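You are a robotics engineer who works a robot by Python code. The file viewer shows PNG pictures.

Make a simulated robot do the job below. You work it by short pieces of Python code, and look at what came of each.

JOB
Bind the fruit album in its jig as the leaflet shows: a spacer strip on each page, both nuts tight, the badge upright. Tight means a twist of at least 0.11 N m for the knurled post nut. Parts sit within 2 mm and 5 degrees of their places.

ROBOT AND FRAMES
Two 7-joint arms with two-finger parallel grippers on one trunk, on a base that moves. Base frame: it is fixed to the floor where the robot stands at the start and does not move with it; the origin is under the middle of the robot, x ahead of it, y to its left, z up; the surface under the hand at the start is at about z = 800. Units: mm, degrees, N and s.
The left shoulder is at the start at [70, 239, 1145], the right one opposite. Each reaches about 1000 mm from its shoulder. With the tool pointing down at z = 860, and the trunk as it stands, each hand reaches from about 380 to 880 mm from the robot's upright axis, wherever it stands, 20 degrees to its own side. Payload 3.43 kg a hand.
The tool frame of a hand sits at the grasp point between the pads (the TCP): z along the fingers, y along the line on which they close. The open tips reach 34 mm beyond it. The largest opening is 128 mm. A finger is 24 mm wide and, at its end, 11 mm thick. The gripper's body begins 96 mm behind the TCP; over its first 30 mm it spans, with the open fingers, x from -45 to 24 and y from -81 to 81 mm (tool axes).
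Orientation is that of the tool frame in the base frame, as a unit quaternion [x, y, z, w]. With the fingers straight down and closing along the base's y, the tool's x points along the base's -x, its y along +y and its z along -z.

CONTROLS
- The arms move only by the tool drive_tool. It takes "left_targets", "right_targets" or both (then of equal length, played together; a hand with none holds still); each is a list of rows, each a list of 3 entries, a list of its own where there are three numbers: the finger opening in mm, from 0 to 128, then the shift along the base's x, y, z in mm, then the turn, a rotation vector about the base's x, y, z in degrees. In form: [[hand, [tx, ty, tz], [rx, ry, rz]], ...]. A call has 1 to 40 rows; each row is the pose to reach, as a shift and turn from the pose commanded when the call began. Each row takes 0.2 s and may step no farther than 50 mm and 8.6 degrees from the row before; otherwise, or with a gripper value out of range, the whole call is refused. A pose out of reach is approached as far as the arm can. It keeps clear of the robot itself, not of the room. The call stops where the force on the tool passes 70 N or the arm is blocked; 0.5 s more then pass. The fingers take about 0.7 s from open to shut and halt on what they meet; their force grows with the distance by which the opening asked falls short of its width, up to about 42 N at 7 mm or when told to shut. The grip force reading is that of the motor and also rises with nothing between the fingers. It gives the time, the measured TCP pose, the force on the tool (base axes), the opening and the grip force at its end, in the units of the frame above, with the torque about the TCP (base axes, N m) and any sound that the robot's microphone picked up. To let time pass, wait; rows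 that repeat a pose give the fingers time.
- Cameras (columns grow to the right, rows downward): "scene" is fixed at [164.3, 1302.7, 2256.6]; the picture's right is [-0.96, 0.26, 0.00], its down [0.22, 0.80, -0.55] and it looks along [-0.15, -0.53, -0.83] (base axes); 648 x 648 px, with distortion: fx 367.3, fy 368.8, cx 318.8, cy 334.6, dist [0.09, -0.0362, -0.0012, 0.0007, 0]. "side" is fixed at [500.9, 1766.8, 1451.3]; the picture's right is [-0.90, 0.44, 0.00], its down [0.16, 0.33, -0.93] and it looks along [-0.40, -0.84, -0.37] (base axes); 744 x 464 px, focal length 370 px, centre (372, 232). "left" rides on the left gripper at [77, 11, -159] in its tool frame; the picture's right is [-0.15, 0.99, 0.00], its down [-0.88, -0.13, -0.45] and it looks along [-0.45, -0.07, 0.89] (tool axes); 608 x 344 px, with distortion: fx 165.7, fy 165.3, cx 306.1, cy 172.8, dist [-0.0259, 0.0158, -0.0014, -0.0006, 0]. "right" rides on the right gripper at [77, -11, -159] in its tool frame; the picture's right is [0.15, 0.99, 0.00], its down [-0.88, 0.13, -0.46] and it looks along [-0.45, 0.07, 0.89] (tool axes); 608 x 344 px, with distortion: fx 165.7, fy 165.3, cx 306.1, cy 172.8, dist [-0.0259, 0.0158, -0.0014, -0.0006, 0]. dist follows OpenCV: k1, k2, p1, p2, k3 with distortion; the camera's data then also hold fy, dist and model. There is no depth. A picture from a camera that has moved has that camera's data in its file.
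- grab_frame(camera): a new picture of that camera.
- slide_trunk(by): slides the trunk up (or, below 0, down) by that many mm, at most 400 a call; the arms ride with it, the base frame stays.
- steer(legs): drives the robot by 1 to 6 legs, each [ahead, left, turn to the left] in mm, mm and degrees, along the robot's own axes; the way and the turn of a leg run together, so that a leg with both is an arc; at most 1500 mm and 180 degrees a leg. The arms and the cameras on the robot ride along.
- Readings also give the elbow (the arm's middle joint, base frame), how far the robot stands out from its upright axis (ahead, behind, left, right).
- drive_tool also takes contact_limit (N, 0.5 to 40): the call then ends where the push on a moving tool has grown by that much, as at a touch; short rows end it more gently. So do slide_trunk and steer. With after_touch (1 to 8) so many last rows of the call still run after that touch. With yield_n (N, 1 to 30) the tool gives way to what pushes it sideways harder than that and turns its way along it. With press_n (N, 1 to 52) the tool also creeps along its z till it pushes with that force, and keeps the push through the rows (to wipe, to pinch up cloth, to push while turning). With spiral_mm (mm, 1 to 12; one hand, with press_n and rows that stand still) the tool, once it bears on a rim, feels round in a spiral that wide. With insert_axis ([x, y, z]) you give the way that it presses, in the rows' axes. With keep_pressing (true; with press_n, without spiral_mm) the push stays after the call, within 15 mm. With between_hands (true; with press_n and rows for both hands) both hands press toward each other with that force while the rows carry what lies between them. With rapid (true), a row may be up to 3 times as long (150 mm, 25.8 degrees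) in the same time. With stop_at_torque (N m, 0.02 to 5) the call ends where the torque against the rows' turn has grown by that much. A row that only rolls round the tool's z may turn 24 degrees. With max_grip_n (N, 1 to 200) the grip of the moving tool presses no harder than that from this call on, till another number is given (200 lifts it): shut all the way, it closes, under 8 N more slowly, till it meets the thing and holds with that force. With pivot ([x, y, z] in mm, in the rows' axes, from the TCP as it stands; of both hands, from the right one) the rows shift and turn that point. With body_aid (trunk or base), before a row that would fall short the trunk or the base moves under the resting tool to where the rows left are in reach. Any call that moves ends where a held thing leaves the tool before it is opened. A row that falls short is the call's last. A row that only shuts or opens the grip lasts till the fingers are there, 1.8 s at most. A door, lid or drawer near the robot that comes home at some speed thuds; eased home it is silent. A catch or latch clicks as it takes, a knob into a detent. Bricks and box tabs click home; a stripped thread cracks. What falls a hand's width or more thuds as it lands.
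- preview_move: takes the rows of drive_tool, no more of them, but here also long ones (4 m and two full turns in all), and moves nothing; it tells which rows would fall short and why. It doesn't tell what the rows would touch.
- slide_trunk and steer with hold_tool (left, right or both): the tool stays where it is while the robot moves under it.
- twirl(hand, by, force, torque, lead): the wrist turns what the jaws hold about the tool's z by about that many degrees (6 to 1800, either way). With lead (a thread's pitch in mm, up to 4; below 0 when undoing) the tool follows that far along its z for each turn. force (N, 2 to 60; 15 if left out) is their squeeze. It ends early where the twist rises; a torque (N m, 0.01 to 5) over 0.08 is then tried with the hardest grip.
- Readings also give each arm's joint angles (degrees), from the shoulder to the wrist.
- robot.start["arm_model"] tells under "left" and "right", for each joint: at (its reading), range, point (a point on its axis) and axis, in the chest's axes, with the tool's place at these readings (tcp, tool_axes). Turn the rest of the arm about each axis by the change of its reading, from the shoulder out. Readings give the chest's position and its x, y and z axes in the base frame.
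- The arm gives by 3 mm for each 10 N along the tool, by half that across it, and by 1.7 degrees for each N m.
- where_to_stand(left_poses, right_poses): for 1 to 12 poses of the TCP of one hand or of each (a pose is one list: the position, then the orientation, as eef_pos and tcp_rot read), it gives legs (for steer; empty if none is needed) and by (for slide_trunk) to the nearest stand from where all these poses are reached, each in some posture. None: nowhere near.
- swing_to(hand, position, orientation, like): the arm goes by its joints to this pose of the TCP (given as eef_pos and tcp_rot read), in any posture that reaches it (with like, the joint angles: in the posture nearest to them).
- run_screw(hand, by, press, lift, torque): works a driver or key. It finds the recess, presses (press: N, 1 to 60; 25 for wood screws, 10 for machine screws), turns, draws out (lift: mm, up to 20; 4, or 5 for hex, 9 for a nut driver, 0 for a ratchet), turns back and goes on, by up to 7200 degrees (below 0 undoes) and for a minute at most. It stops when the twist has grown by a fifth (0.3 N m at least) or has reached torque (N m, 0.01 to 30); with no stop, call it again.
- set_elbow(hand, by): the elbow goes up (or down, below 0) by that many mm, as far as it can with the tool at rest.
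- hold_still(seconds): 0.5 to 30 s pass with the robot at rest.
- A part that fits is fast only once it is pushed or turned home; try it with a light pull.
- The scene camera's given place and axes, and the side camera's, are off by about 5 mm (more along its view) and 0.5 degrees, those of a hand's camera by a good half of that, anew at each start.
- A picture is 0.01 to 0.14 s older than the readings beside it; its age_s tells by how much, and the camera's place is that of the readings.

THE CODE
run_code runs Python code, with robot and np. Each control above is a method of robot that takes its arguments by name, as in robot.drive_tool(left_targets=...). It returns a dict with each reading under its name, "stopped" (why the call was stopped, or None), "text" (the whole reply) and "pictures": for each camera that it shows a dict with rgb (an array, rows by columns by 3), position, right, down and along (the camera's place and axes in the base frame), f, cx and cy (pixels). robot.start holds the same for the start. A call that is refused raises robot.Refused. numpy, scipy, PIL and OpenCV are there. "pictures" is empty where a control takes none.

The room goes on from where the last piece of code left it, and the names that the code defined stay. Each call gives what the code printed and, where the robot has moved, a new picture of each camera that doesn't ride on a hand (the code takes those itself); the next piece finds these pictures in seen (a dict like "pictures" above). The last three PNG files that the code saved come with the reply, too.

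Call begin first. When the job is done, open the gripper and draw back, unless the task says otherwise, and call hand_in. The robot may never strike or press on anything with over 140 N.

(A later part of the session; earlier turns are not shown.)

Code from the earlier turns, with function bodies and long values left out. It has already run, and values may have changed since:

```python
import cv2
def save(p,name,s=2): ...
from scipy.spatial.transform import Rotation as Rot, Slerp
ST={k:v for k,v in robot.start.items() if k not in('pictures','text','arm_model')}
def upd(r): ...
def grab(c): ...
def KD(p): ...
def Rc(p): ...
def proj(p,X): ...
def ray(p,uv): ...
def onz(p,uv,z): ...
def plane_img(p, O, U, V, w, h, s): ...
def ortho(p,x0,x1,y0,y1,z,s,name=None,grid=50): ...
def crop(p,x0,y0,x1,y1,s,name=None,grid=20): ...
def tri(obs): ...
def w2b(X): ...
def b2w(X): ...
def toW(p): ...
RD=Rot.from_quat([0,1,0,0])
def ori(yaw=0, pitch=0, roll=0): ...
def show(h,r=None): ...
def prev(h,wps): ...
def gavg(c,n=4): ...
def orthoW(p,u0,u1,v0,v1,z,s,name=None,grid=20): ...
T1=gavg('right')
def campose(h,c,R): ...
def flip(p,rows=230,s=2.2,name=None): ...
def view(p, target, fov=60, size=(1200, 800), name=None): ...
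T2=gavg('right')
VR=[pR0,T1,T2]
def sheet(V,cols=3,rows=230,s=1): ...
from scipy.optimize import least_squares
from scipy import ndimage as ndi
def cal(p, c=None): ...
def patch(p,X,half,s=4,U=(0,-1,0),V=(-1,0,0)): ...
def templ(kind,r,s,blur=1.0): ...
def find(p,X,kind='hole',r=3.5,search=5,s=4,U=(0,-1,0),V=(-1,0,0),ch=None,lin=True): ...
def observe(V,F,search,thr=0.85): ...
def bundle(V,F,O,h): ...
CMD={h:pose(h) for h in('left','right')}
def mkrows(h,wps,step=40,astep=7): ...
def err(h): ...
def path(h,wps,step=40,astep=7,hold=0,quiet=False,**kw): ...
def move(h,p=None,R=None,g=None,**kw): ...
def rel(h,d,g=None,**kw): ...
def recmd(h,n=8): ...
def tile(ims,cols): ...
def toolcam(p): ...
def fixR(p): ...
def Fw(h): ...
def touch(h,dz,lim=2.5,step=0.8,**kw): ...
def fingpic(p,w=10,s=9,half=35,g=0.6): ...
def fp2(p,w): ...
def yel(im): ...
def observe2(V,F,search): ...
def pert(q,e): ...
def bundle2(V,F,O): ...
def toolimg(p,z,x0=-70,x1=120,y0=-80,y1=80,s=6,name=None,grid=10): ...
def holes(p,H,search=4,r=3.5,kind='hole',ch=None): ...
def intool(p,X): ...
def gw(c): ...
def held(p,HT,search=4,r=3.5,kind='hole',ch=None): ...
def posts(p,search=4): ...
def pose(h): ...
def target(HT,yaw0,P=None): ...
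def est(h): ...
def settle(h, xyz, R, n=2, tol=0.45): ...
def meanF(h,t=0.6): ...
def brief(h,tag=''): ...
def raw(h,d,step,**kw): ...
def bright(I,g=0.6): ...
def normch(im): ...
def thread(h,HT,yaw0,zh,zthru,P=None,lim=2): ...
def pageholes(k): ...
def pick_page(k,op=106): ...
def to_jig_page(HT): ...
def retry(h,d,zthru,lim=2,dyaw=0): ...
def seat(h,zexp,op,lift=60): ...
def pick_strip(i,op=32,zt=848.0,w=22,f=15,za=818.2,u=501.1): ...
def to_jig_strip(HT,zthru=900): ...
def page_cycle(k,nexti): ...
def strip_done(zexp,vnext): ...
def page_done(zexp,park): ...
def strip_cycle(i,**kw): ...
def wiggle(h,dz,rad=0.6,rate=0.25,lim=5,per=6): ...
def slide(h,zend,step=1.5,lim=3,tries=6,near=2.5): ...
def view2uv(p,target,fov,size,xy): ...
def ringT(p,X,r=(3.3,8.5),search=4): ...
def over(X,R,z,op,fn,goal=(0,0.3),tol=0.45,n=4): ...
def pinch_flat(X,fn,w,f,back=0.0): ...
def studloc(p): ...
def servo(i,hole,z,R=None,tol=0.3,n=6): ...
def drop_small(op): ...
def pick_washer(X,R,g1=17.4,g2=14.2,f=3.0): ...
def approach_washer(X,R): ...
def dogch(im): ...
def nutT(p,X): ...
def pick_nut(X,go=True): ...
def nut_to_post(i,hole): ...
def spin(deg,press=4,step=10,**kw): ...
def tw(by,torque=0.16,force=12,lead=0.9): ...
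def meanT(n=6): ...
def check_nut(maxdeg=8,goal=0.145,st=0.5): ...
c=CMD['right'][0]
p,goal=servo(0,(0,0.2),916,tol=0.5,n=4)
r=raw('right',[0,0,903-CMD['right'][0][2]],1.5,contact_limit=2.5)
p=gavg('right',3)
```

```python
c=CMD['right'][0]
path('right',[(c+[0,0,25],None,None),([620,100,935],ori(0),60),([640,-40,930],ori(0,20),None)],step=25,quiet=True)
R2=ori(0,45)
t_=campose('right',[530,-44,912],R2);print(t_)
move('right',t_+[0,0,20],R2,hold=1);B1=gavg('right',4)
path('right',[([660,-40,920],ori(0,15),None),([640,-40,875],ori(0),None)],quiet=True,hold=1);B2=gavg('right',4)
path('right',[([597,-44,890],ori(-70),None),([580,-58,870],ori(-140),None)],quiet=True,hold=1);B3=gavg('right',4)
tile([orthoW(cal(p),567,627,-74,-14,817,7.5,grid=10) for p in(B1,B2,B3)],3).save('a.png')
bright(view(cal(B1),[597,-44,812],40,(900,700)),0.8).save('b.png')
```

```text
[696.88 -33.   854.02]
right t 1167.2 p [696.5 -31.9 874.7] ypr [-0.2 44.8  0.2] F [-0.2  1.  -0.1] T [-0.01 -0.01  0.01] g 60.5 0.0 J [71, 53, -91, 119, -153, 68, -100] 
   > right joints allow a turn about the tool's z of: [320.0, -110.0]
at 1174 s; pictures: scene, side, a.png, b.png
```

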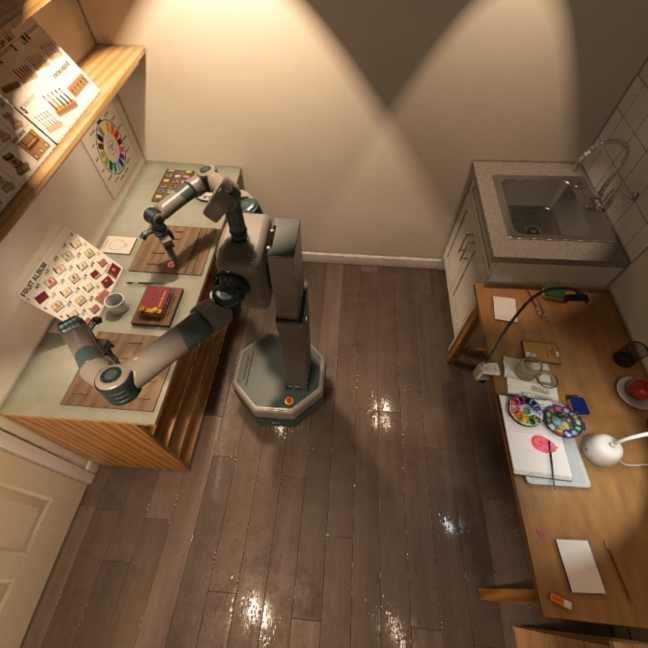

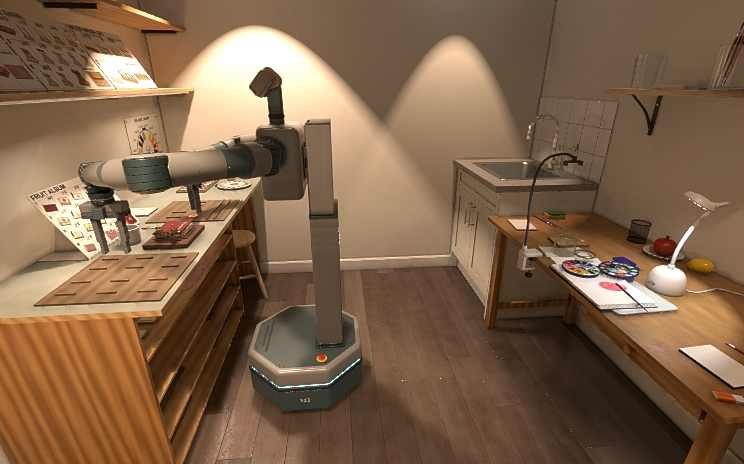

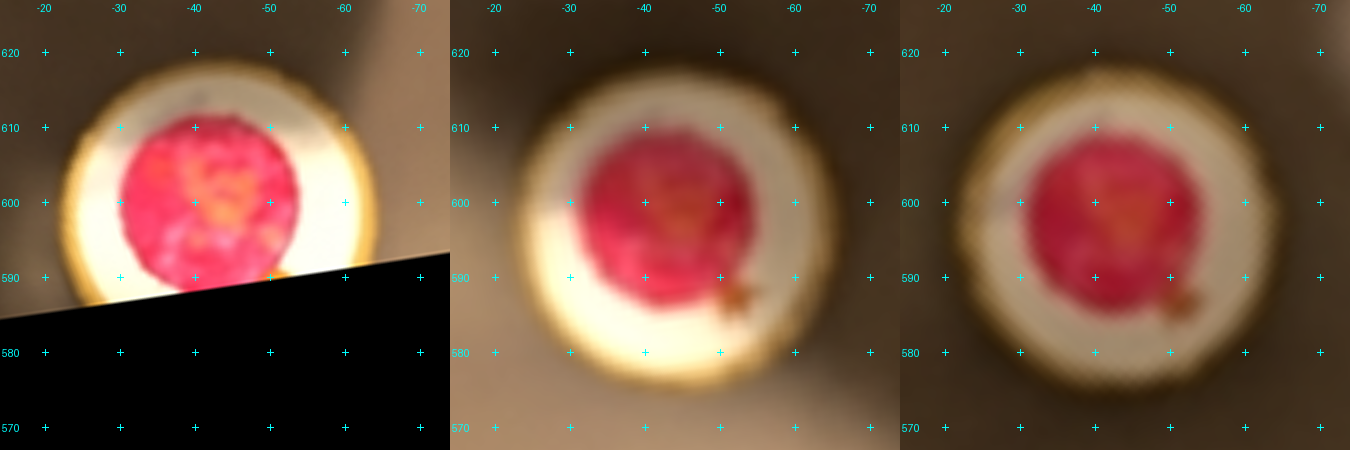

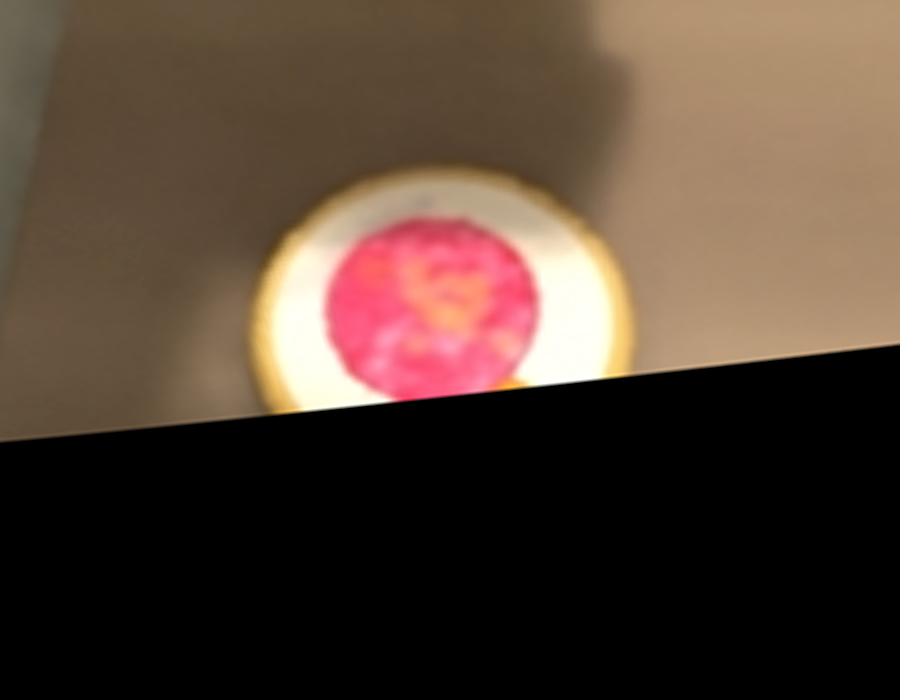

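```python
path('right',[([597,-44,900],ori(-70),None),([640,-40,925],ori(0,15),None)],quiet=True)
t_=campose('right',[505,-44,932],R2)
move('right',t_,R2,hold=1);B4=gavg('right',5)
path('right',[([640,-40,925],ori(0,15),None),([600,-44,900],ori(-20),None)],quiet=True)
def badge(p,X,s=8,U=(0,-1,0),V=(-1,0,0),cam=None):
    q=cal(p) if cam is None else cam
    im=patch(q,X,26,s,U,V).astype(float); n=im.shape[0]; yy,xx=(np.mgrid[:n,:n]/s-26)
    r,g,b=im[...,0]+1,im[...,1]+1,im[...,2]+1
    sat=1-g/r
    m=(sat>0.42)&(b/g>0.82)&(np.hypot(xx,yy)<17.5)
    lab,k=ndi.label(m); m=ndi.binary_fill_holes(lab==np.argmax(np.bincount(lab.ravel())[1:])+1)
    e=m&~ndi.binary_erosion(m); ex,ey=xx[e],yy[e]
    f=least_squares(lambda c:np.hypot(ex-c[0],ey-c[1])-c[2],[0,0,11.5],loss='cauchy',f_scale=0.3).x
    rr=np.hypot(xx-f[0],yy-f[1]); band=(rr>f[2]+1.3)&(rr<f[2]+4.5)&(np.hypot(xx,yy)<17.3)
    y_=1-b/r; w=np.clip(y_-np.median(y_[band])-0.12,0,None)*band
    ang=np.arctan2(yy-f[1],xx-f[0]); a0=np.angle((w**2*np.exp(1j*ang)).sum()); w=w*(np.abs(np.angle(np.exp(1j*(ang-a0))))<0.4)
    cx,cy=(w*xx).sum()/w.sum(),(w*yy).sum()/w.sum()
    Bc=np.asarray(X)+np.array(U)*f[0]+np.array(V)*f[1]; d=np.array(U)*(cx-f[0])+np.array(V)*(cy-f[1])
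    return Bc,f[2],np.degrees(np.arctan2(d[1],d[0]))
ob=[]
for p in (B2,B3,B4,T1,T2,VR[4],VR[5],VR[9],VR[10],VR[11]):
    try:
        Bc,rad,a=badge(p,[596.7,-43.7,819]);print(Bc,round(rad,1),round(a,1));ob.append((cal(p),proj(cal(p),Bc)))
    except Exception as e: print('x',e)
print(tri(ob))
tile([orthoW(cal(p),567,627,-74,-14,819,8,grid=10) for p in(B4,T2)],2).save('a.png')
bright(view(cal(B4),[597,-44,812],30,(800,600)),0.8).save('b.png')
```

```text
right t 1180.9 p [672.1 -32.5 875. ] ypr [-0.3 44.8  0.3] F [0.3 0.1 0.1] T [ 0.   -0.01  0.  ] g 60.5 0.1 J [71, 55, -93, 124, -155, 70, -97] 
   > right joints allow a turn about the tool's z of: [320.0, -110.0]
[597.82 -43.03 819.  ] 11.7 -139.9
[597.59 -41.92 819.  ] 11.8 -140.5
[597.61 -43.11 819.  ] 11.8 -140.3
[597.85 -43.78 819.  ] 11.3 -140.1
[596.43 -42.86 819.  ] 11.9 -140.2
[598.35 -43.73 819.  ] 11.2 -140.0
[599.15 -43.05 819.  ] 11.0 -139.8
[598.13 -41.98 819.  ] 11.0 -139.6
[597.69 -42.34 819.  ] 11.8 -140.1
[599.02 -43.01 819.  ] 11.9 -140.4
(array([598.17, -42.62, 817.76]), [array([0.2, 0.2]), array([ 0.7, -0.1]), array([ 0.7, -0.4]), array([0.5, 0.2]), array([-0.6,  0.6]), array([0.7, 0. ]), array([-0.1, -0.8]), array([-0.2,  0.9]), array([0.5, 0. ]), array([0. , 0.5])])
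at 1183 s; pictures: scene, side, a.png, b.png
```

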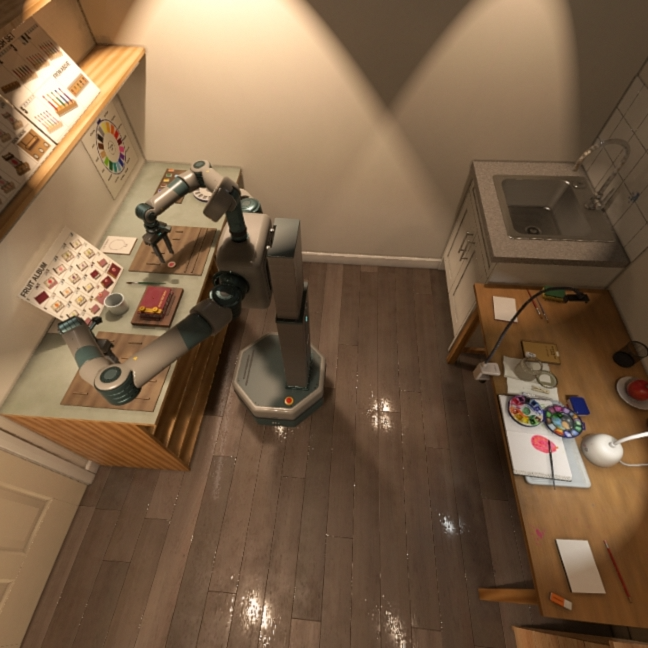

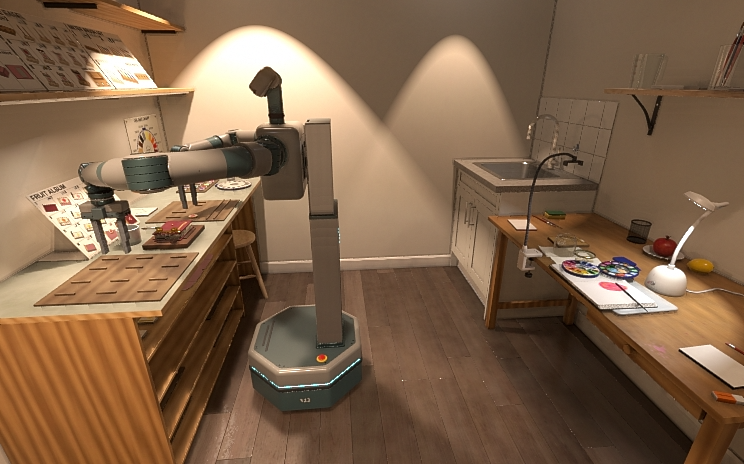

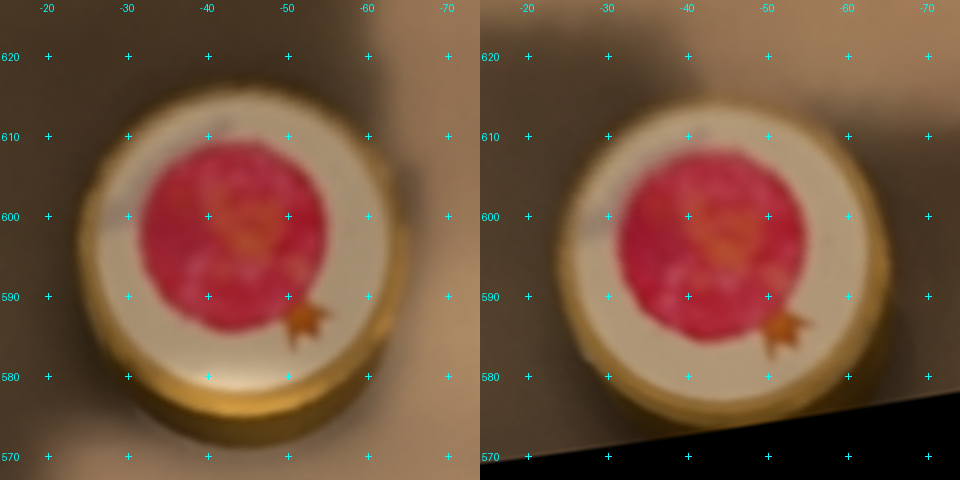

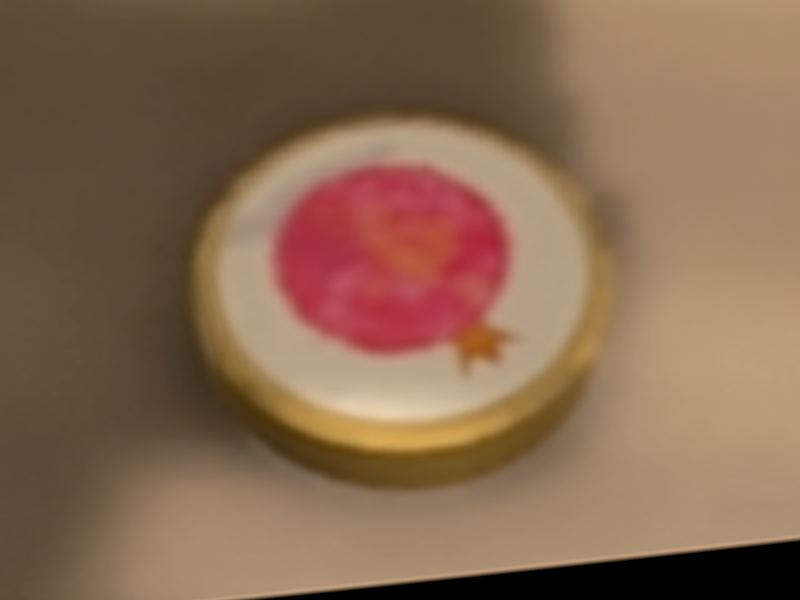

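```python
BG=np.array([596.8,-43.8,817.8]);Rb=ori(-140.1)
def badgeT(p,X):
    Bc,rad,a=badge(p,X); C=Bc+1.8*np.array([np.cos(np.radians(a)),np.sin(np.radians(a)),0]); return intool(p,C),1.0 if 10.5<rad<12.5 else 0
path('right',[([597,-44,900],ori(-80),52),([597,-44,890],Rb,None)],quiet=True)
p,T=over(BG,Rb,858,52,badgeT,goal=(0,0.3),tol=0.5)
z=(p['tcp'][2]+pose('right')[0][2]+CMD['right'][0][2])/3
r=raw('right',[0,0,844.3-z],1.2,contact_limit=2);brief('right','down '+str(bool(r['stopped'])))
assert not r['stopped']
move('right',g=0,max_grip_n=7,hold=6,quiet=True);brief('right')
move('right',g=0,max_grip_n=35,hold=3,quiet=True);brief('right')
p=gavg('right',3);ZB=(p['tcp'][2]+pose('right')[0][2]+844.3)/3-817.8
def badge_held(p): return badge(p,[0,0,ZB],U=(0,1,0),V=(1,0,0),cam=toolcam(p))
print(badge_held(p));A=toolimg(p,ZB,-30,30,-35,35,8)
rel('right',[0,0,25],step=6,hold=1,quiet=True);brief('right')
p=gavg('right',3);print(badge_held(p));tile([A,toolimg(p,ZB,-30,30,-35,35,8)],2).save('a.png')
```

```text
off [ 0.15  1.76 -0.05] [-0.01 -0.35  0.04]
  see [-0.83  0.04 39.97] 1.0 [-0.    0.08  0.09]
  see [-0.38  0.67 40.28] 1.0 [-0.04  0.16  0.06]
   down False p [595.9 -44.7 843.8] F [-0.1  0.4  0.4] T [ 0.01  0.   -0.01] g 52.5 0.1
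    p [595.6 -45.1 843.9] F [-0.3 -0.6  2.3] T [-0.01 -0.07  0.02] g 41.6 8.5
    p [595.5 -44.9 843.9] F [-0.9 -0.5  0.2] T [0.03 0.   0.02] g 40.8 31.4
(array([ 2.02,  0.19, 26.18]), np.float64(12.058839544654779), np.float64(-179.61176411497598))
    p [596.9 -44.2 869.2] F [-0.9 -0.  -0.1] T [0.   0.02 0.03] g 40.8 31.5
(array([ 2.02,  0.23, 26.18]), np.float64(11.967403286354171), np.float64(-179.35680193055063))
at 1198 s; pictures: scene, side, a.png
```

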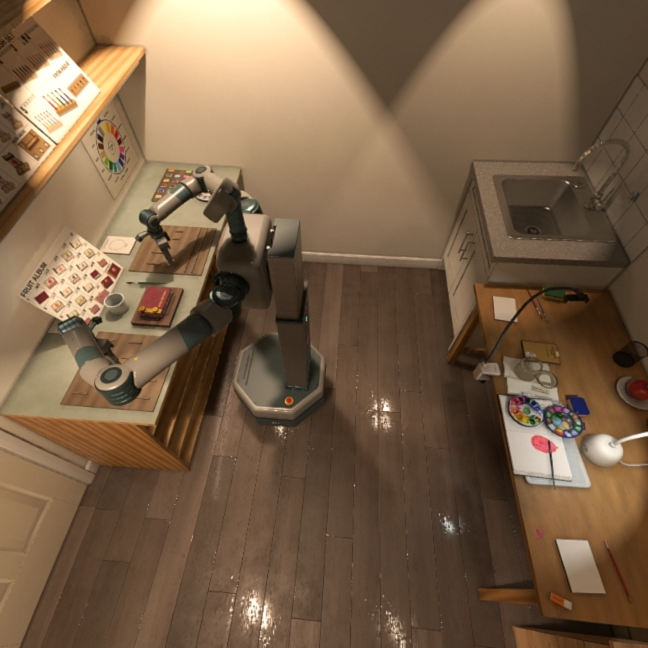

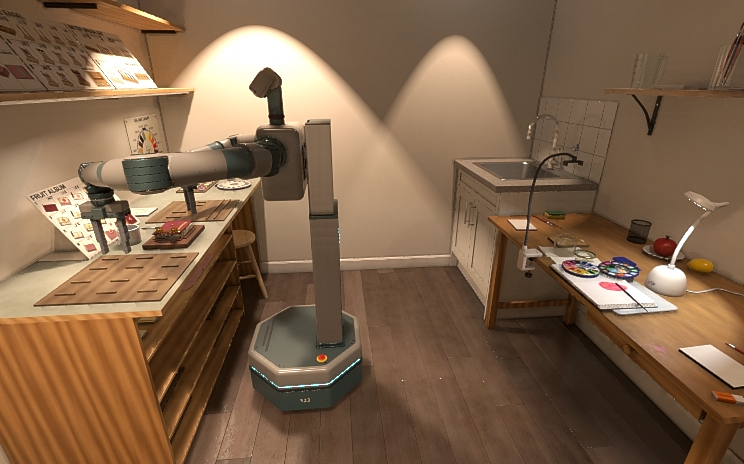

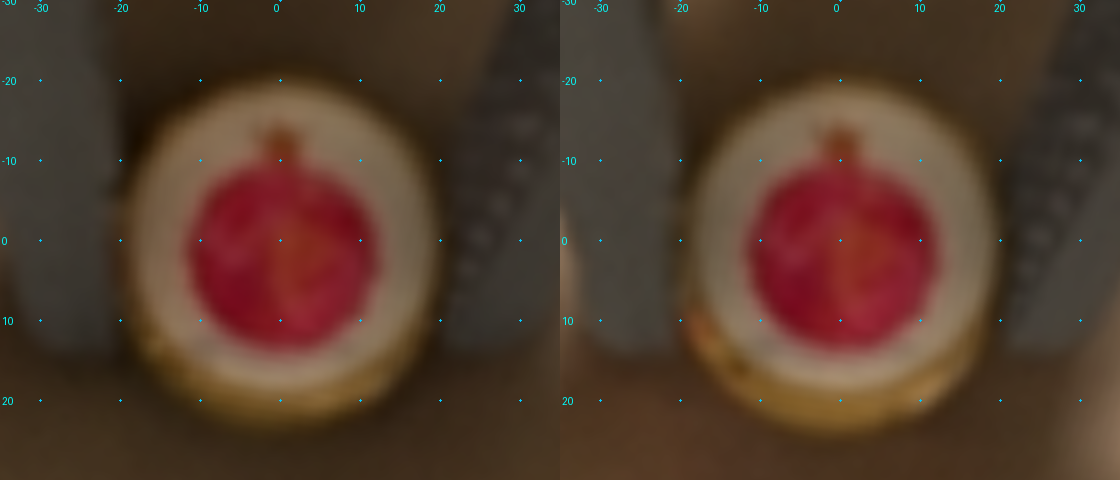

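```python
c=CMD['right'][0];Rf=ori(0.5)
path('right',[([c[0],c[1],925],None,None),([610,60,928],ori(-70),None),([628,217.3,928],Rf,None)],step=30,quiet=True)
move('right',[628,217.3,908],hold=1,quiet=True,step=10)
pA=gavg('right',4);HS,sc=holes(pA,[[587.3,217.5,865.8]],5,2.0,'disc',yel);print(HS,sc,pA['tcp'],badge_held(pA))
def title(p,ex=0): return plane_img(cal(p),[556+ex,272+ex,861.5],[0,-1,0],[-1,0,0],112+2*ex,22+2*ex,5).astype(np.float32)[...,1]
def hp(a): 
    a=np.log(a+10); return (a-ndi.gaussian_filter(a,15)).astype(np.float32)
TT=hp(title(pA))
def titleshift(p):
    c=cv2.matchTemplate(hp(title(p,5)),TT,cv2.TM_CCOEFF_NORMED);j,i=np.unravel_index(c.argmax(),c.shape)
    dj=.5*(c[j-1,i]-c[j+1,i])/(c[j-1,i]-2*c[j,i]+c[j+1,i]);di=.5*(c[j,i-1]-c[j,i+1])/(c[j,i-1]-2*c[j,i]+c[j,i+1])
    return np.array([-(j+dj-25)/5,-(i+di-25)/5]),c[j,i]
goalB=HS[0][:2]-Rf.apply([-0.1,0.25,0])[:2]
move('right',[goalB[0],goalB[1],908],hold=1,quiet=True,step=15)
for k in range(6):
    p=gavg('right',2);s_,cc=titleshift(p);d=goalB-(p['tcp'][:2]-s_);dr=np.degrees((p['R']*Rf.inv()).as_rotvec());print(d,round(cc,2),dr)
    if np.abs(d).max()<0.3 or k==5: break
    move('right',CMD['right'][0]+[0.7*d[0],0.7*d[1],0],hold=1,quiet=True)
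tile([orthoW(cal(pA),510,650,140,320,861.5,3.5),orthoW(cal(p),510,650,140,320,861.5,3.5)],2).save('a.png')
```

```text
[[587.44 218.65 865.8 ]] [0.98] [627.69 216.53 908.3 ] (array([ 2.06,  0.1 , 26.18]), np.float64(11.414462425755126), np.float64(179.9979665886991))
[-0.27  0.62] 0.92 [ 0.01 -0.08 -0.11]
[ 0.12 -0.06] 0.92 [-0.08 -0.13 -0.09]
at 1206 s; pictures: scene, side, a.png
```

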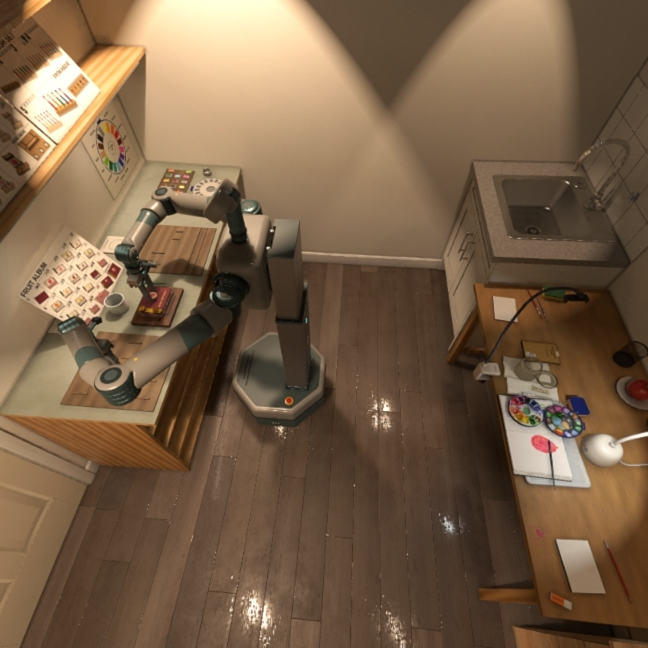

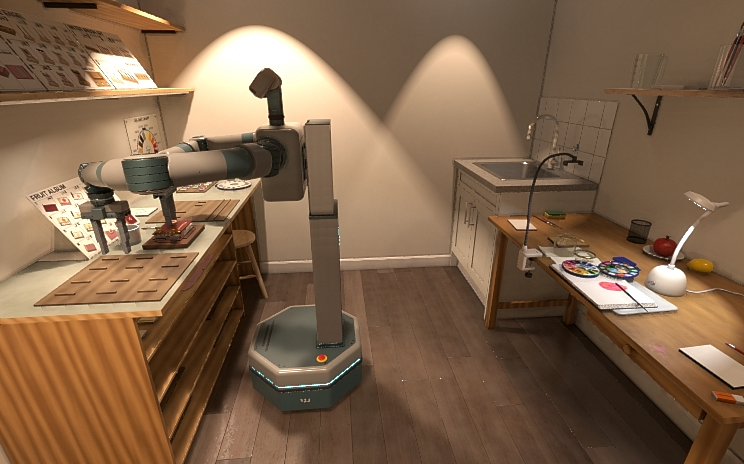

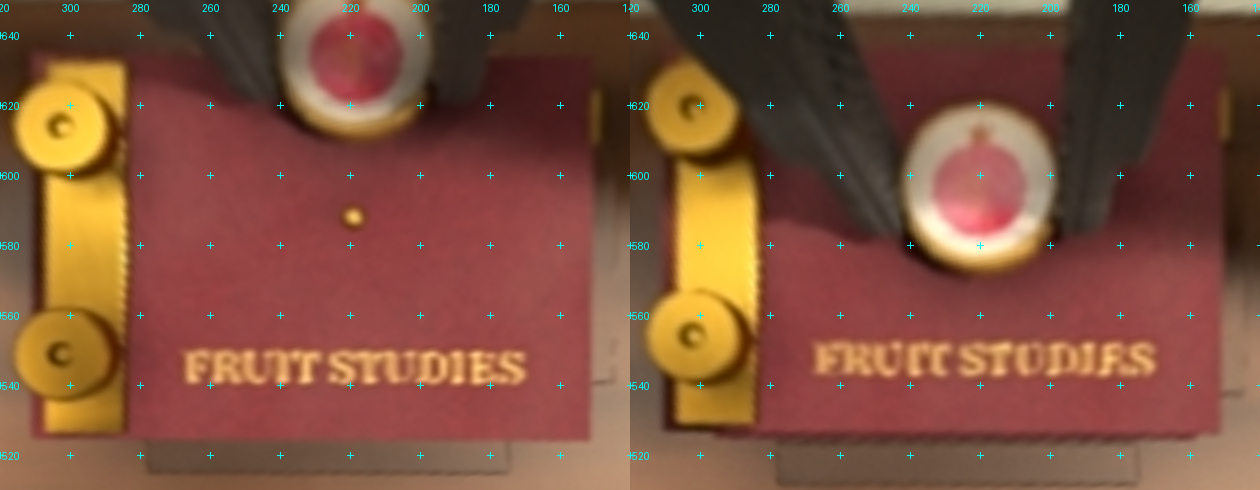

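```python
r=raw('right',[0,0,-13],0.5,contact_limit=2.5);brief('right',bool(r['stopped']));print([l for l in r['text'].split('\n') if not l.startswith(('left','right','time_s','trunk','robot x','stands','chest'))])
p=gavg('right',2);s_,cc=titleshift(p);print(goalB-(p['tcp'][:2]-s_),p['tcp'],meanF('right'),badge_held(p))
```

```text
['heard: snap']
   True p [587.4 218.2 897.9] F [-0.   0.4  1.2] T [ 0.02 -0.02  0.02] g 40.8 31.2
['heard: snap', "stopped in row 26 (right hand): the force on the tool changed by as much as was asked; the commanded pose now lies on the row's line, as far along as the tool got"]
[ 0.11 -0.28] [588.   217.74 897.53] [ 0.11 -0.28 -0.7 ] (array([ 2.49, -0.15, 26.18]), np.float64(10.711769639982835), np.float64(179.11887940532466))
at 1212 s; pictures: scene, side
```

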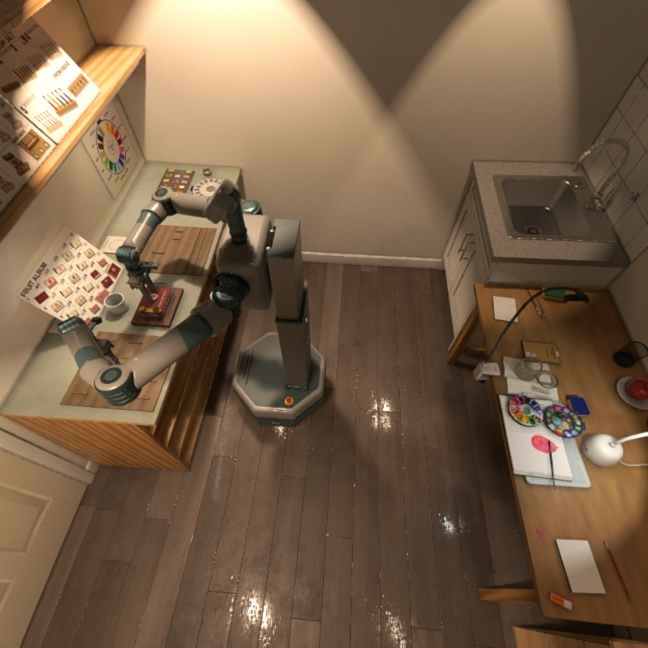

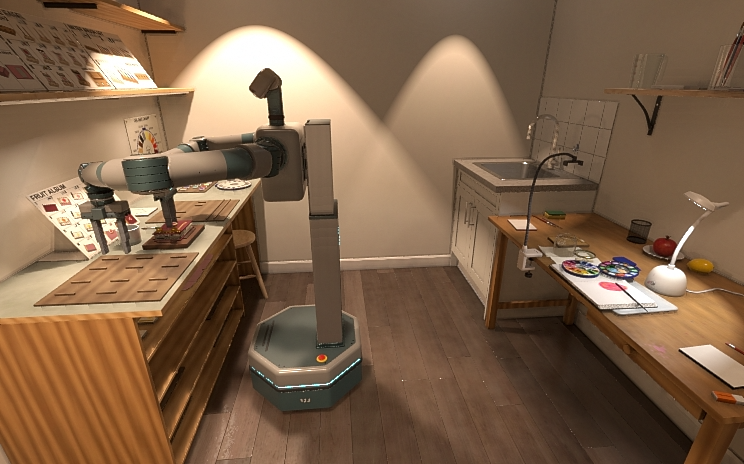

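```python
n=0
for k in range(6):
    r=raw('right',[0,0,-0.8],0.4,hold=3);brief('right');n+=1
    if Fw('right')[2]>9: break
raw('right',[0,0,0.8*n],0.6,hold=3);brief('right','back');print(meanF('right',1.0))
m=0
for k in range(4):
    r=raw('right',[0,0,0.4],0.4,hold=3);F=meanF('right',1.0);brief('right','pull');m+=1
    if F[2]<-2.2: break
raw('right',[0,0,-0.4*m-0.2],0.4,hold=3);brief('right','neutral')
```

```text
p [587.3 218.  897.8] F [-1.6  0.5  2.5] T [ 0.03 -0.01  0.01] g 40.8 31.5
    p [587.3 218.  897.8] F [-0.2 -0.1  2.7] T [ 0.03 -0.01  0.  ] g 40.8 31.0
    p [587.3 218.  897.7] F [-0.3 -0.4  4.5] T [-0.    0.03  0.  ] g 40.8 31.5
    p [587.3 218.  897.6] F [ 0.5 -0.7  7.4] T [ 0.02  0.02 -0.03] g 40.8 31.6
    p [587.5 217.9 897.5] F [-1.  -0.2  9.6] T [0.   0.04 0.06] g 40.8 31.2
   back p [587.5 217.9 897.9] F [0.1 0.8 0.8] T [0.02 0.01 0.03] g 40.8 31.5
[-1.48  0.51 -0.2 ]
   pull p [587.5 217.8 897.9] F [-0.7  0.3 -0.2] T [-0.    0.01  0.05] g 40.8 31.5
   pull p [588.3 217.8 898.7] F [-0.5 -0.5 -2.3] T [-0.08  0.07  0.07] g 40.8 31.1
   neutral p [587.8 217.8 898.2] F [ 1.  -0.5  0.8] T [ 0.01 -0.04  0.02] g 40.8 30.9
at 1226 s; pictures: scene, side
```

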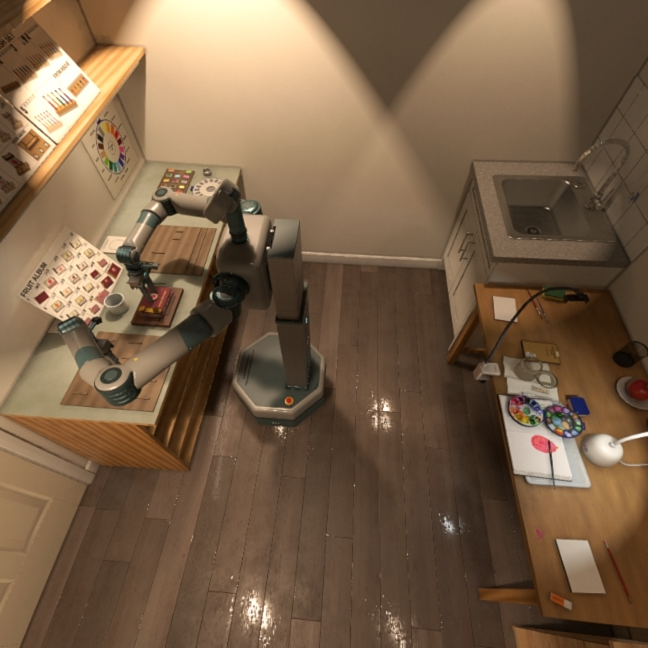

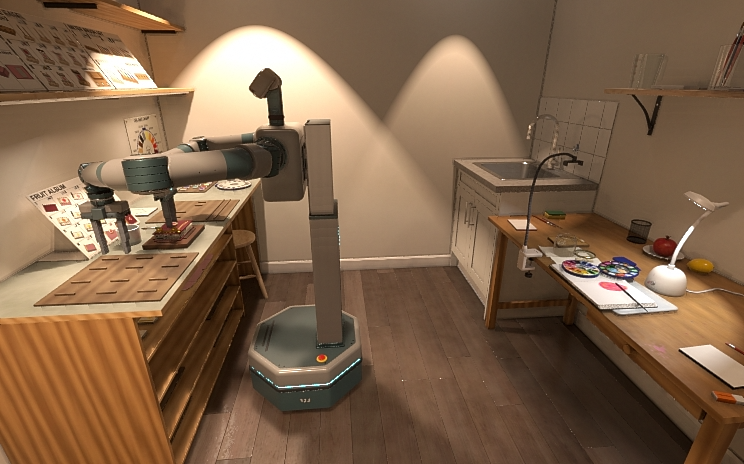

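```python
raw('right',[0,0,-1.2],0.4,hold=3);brief('right');raw('right',[0,0,1.0],0.5,hold=2);brief('right')
r=move('right',g=54,hold=4)
c=CMD['right'][0];path('right',[(c+[0,0,14],None,None),([c[0],c[1],935],None,None)],step=7,quiet=True)
move('right',[660,235,925],ori(0),110,hold=2,quiet=True)
p=gavg('right',4);FT1=p
orthoW(cal(p),480,680,105,355,861.5,4.5,'a.png')
print('badge',badge(p,[587.4,218,871]))
path('right',[([620,100,950],None,None),([560,-100,980],None,None)],quiet=True)
R=ori(0,66)
pl_=campose('left',[415,245,925],R)
wp=[([600,400,975],ori(30,10),60),(pl_+[0,0,35],R,None),(pl_,R,None)]
path('left',wp[:2],quiet=True);move('left',pl_,hold=1)
S3=gavg('left',5)
bright(view(cal(S3),[540,235,852],85,(1400,650)),0.8).save('b.png')
bright(view(cal(S3),[560,293,868],36,(1000,700)),0.8).save('c.png')
```

```text
p [586.6 218.4 897.6] F [0.5 0.4 2.5] T [-0.   -0.02 -0.04] g 40.8 31.2
    p [586.6 218.3 897.6] F [0.  0.8 2.4] T [ 0.02  0.03 -0.01] g 40.8 31.6
right t 1230.0 p [586.6 218.7 897.5] ypr [ 0.5  0.1 -0.1] F [0.1 0.1 0. ] T [-0.01 -0.03  0.  ] g 53.8 0.0 J [84, 19, -92, 103, -96, 88, -96] 
   > right joints allow a turn about the tool's z of: [270.0, -70.0]
badge (array([585.59, 219.17, 871.  ]), np.float64(11.303089998388096), np.float64(-0.007733015410601218))
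left t 1241.6 p [589.6 233.2 930.8] ypr [-0.3 66.1 -0. ] F [-0.5  0.5 -0.8] T [-0.01 -0.04 -0.01] g 59.9 0.1 J [97, 1, -130, 130, -157, 106, -39] 
   > left joints allow a turn about the tool's z of: [160.0, -220.0]
at 1242 s; pictures: scene, side, a.png, b.png, c.png
```

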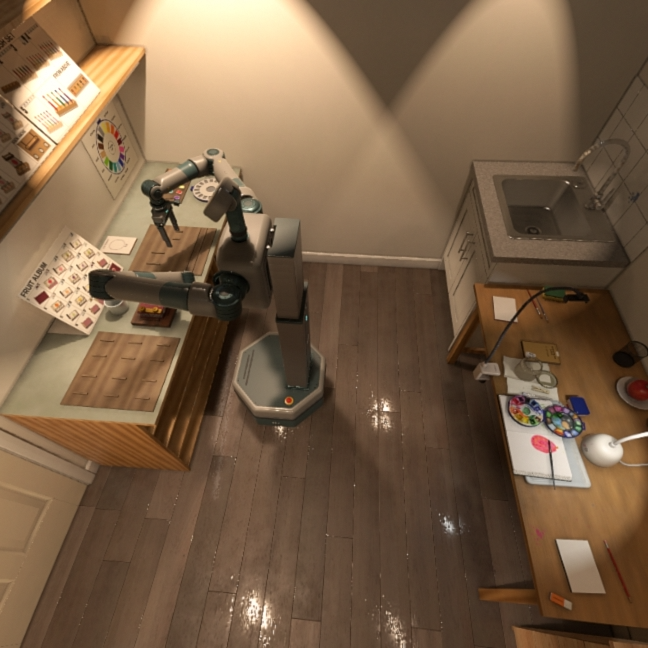

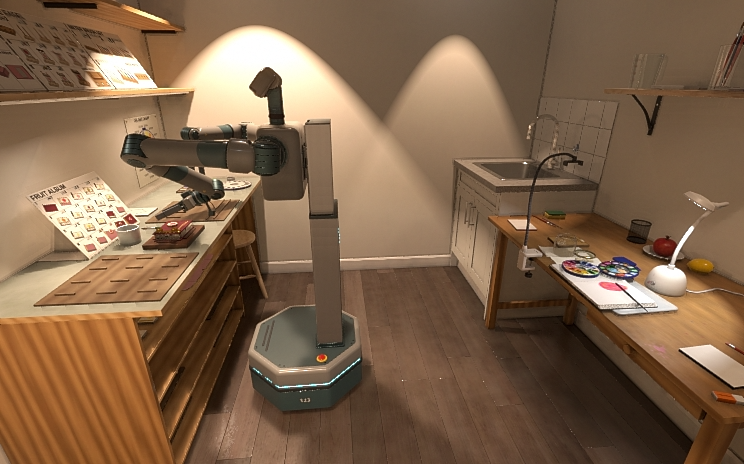

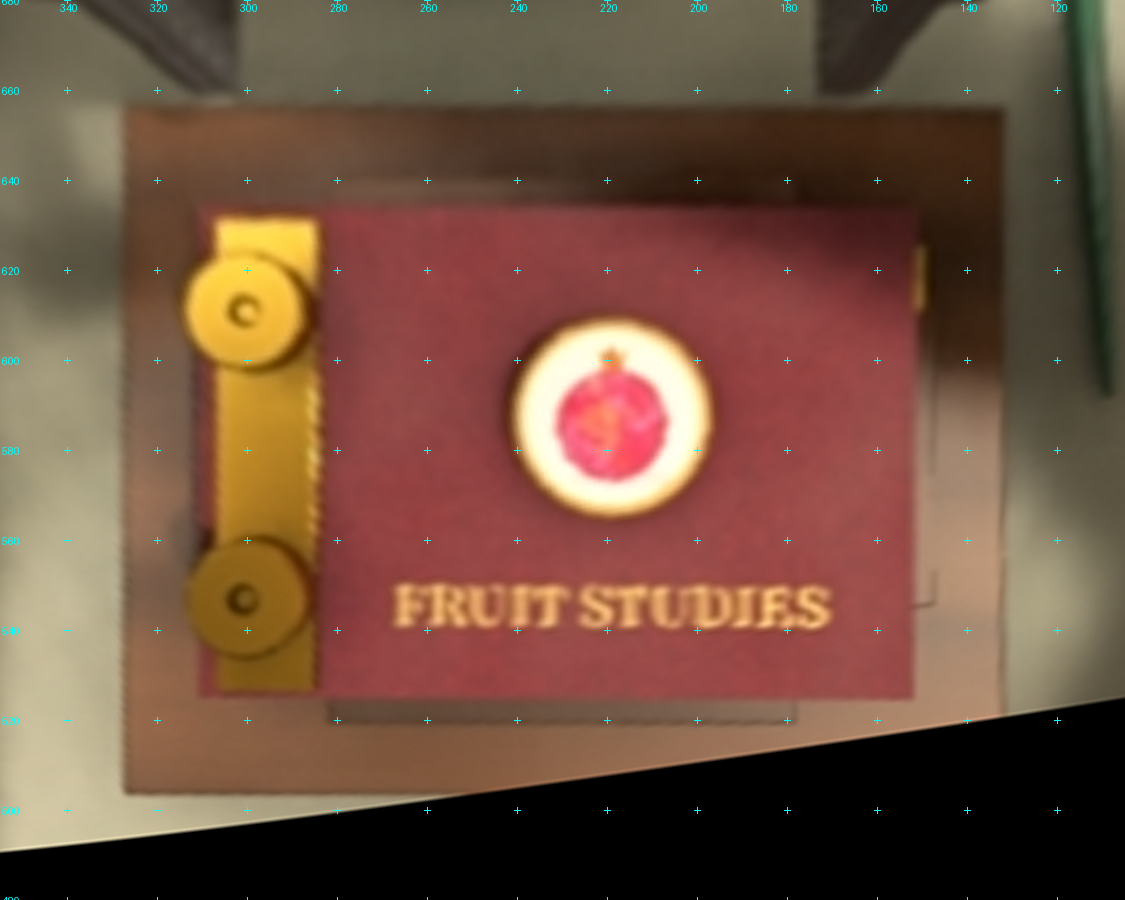

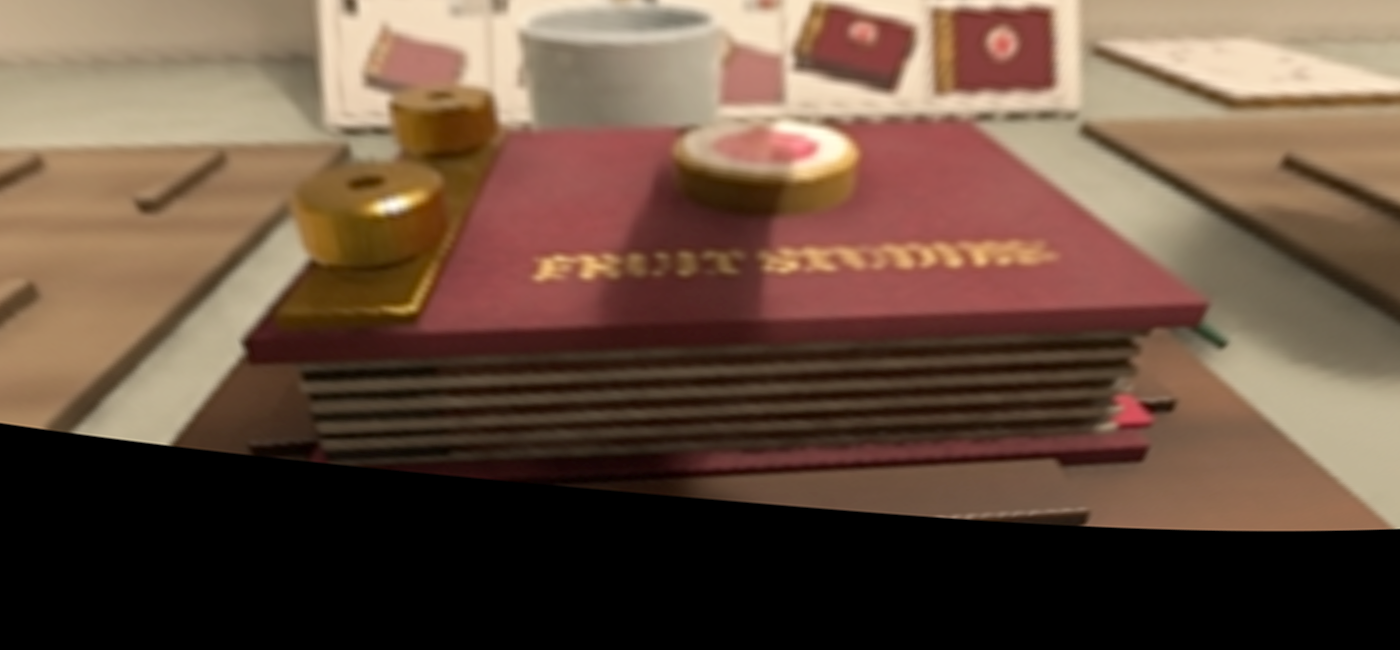

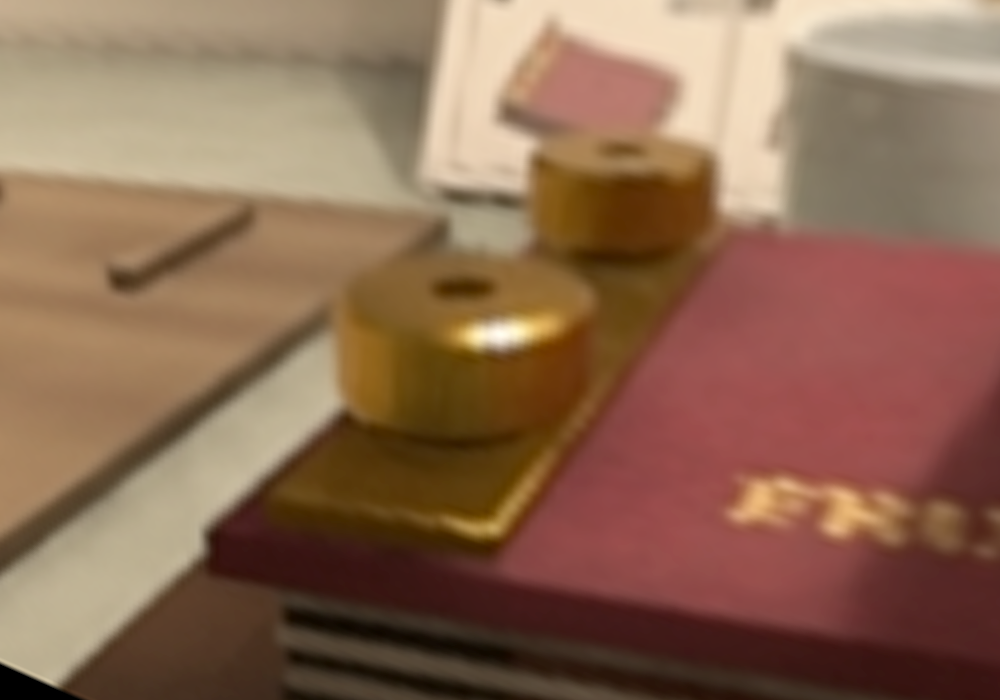

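```python
path('left',[(pl_+np.array([0,0,45]),R,None),([600,400,985],ori(30,10),None),([560,540,1020],ori(30),128)])
move('right',[540,-100,1020],ori(0),128,hold=3)
r=robot.hold_still(seconds=1.0)
print(r['text'])
```

```text
left t 1245.2 p [ 559.4  540.  1020.8] ypr [29.5 -0.  -0.2] F [-0.1  0.2 -1. ] T [-0.02  0.    0.02] g 127.9 0.0 J [111, 56, -108, 117, -80, 84, -92] 
   > left joints allow a turn about the tool's z of: [80.0, -270.0]
right t 1246.9 p [ 540.5 -102.4 1020.6] ypr [-0.2 -0.   0. ] F [ 0.  -0.6  0.1] T [ 0.03 -0.03  0.  ] g 127.9 0.1 J [93, 62, -84, 120, -84, 97, -121] 
   > right joints allow a turn about the tool's z of: [290.0, -50.0]
time_s: 1247.9
left_eef_pos: [712.4, 310.3, 1020.9]
left_tcp_rot: [-0.078, 0.997, -0.001, 0.001]
left_force: [-0.3, -0.1, -0.5]
left_mean force: [0.1, -0.05, 0.27]
left_torque: [0.01, 0.03, 0.03]
left_grip_width: 127.9
left_gripper_force: 0.0
left_joint angles: [111.4, 56.2, -108.0, 117.3, -79.8, 84.5, -91.8]
left_elbow: [611.6, 636.6, 1283.4]
right_eef_pos: [470.2, -284.4, 1019.2]
right_tcp_rot: [0.181, 0.984, 0.0, 0.0]
right_force: [0.5, -0.2, 0.5]
right_mean force: [-0.07, 0.03, -0.2]
right_torque: [-0.03, 0.02, 0.0]
right_grip_width: 127.9
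right_gripper_force: 0.1
right_joint angles: [93.3, 62.0, -83.7, 120.0, -84.2, 97.1, -121.1]
right_elbow: [184.4, -462.2, 1213.2]
trunk travel left (down, up): [-676.0, 264.0]
robot x, y, heading: [114.6, 209.1, -20.6]
stands out: [579.0, 299.0, 657.0, 677.0]
chest position: [117.1, 204.4, 1196.4]
chest axes: [[0.9373, -0.3486, -0.0036], [0.3486, 0.9373, 0.0001], [0.0033, -0.0014, 1.0]]
at 1248 s; pictures: scene, side
```

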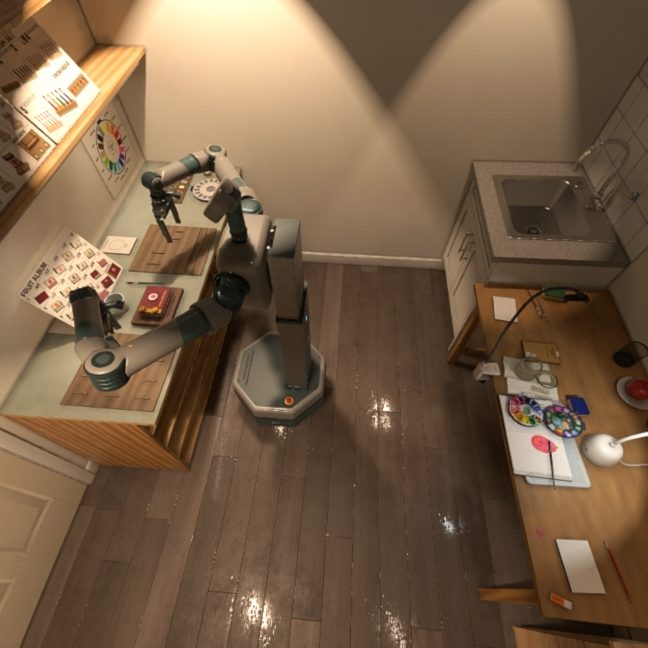

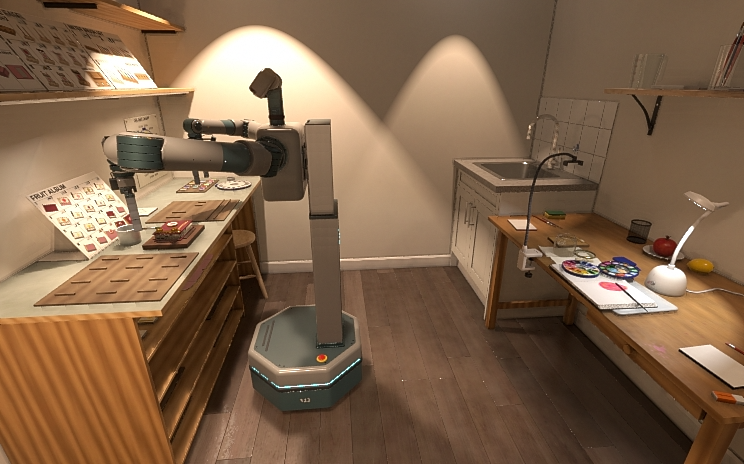

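```python
from PIL import Image
im=Image.fromarray(np.asarray(seen['scene']['rgb']).astype('uint8')).crop((100,260,220,350)).resize((960,720),Image.LANCZOS); im.save('final_scene.png')
im=Image.fromarray(np.asarray(seen['side']['rgb']).astype('uint8')).crop((120,200,230,270)).resize((990,630),Image.LANCZOS); im.save('final_side.png')
g=robot.grab_frame(camera='left')
p=g['pictures']['left']['rgb']
Image.fromarray(np.asarray(p).astype('uint8')).resize((1216,688),Image.LANCZOS).save('final_left.png')
```

```text
at 1248 s; pictures: final_scene.png, final_side.png, final_left.png
```

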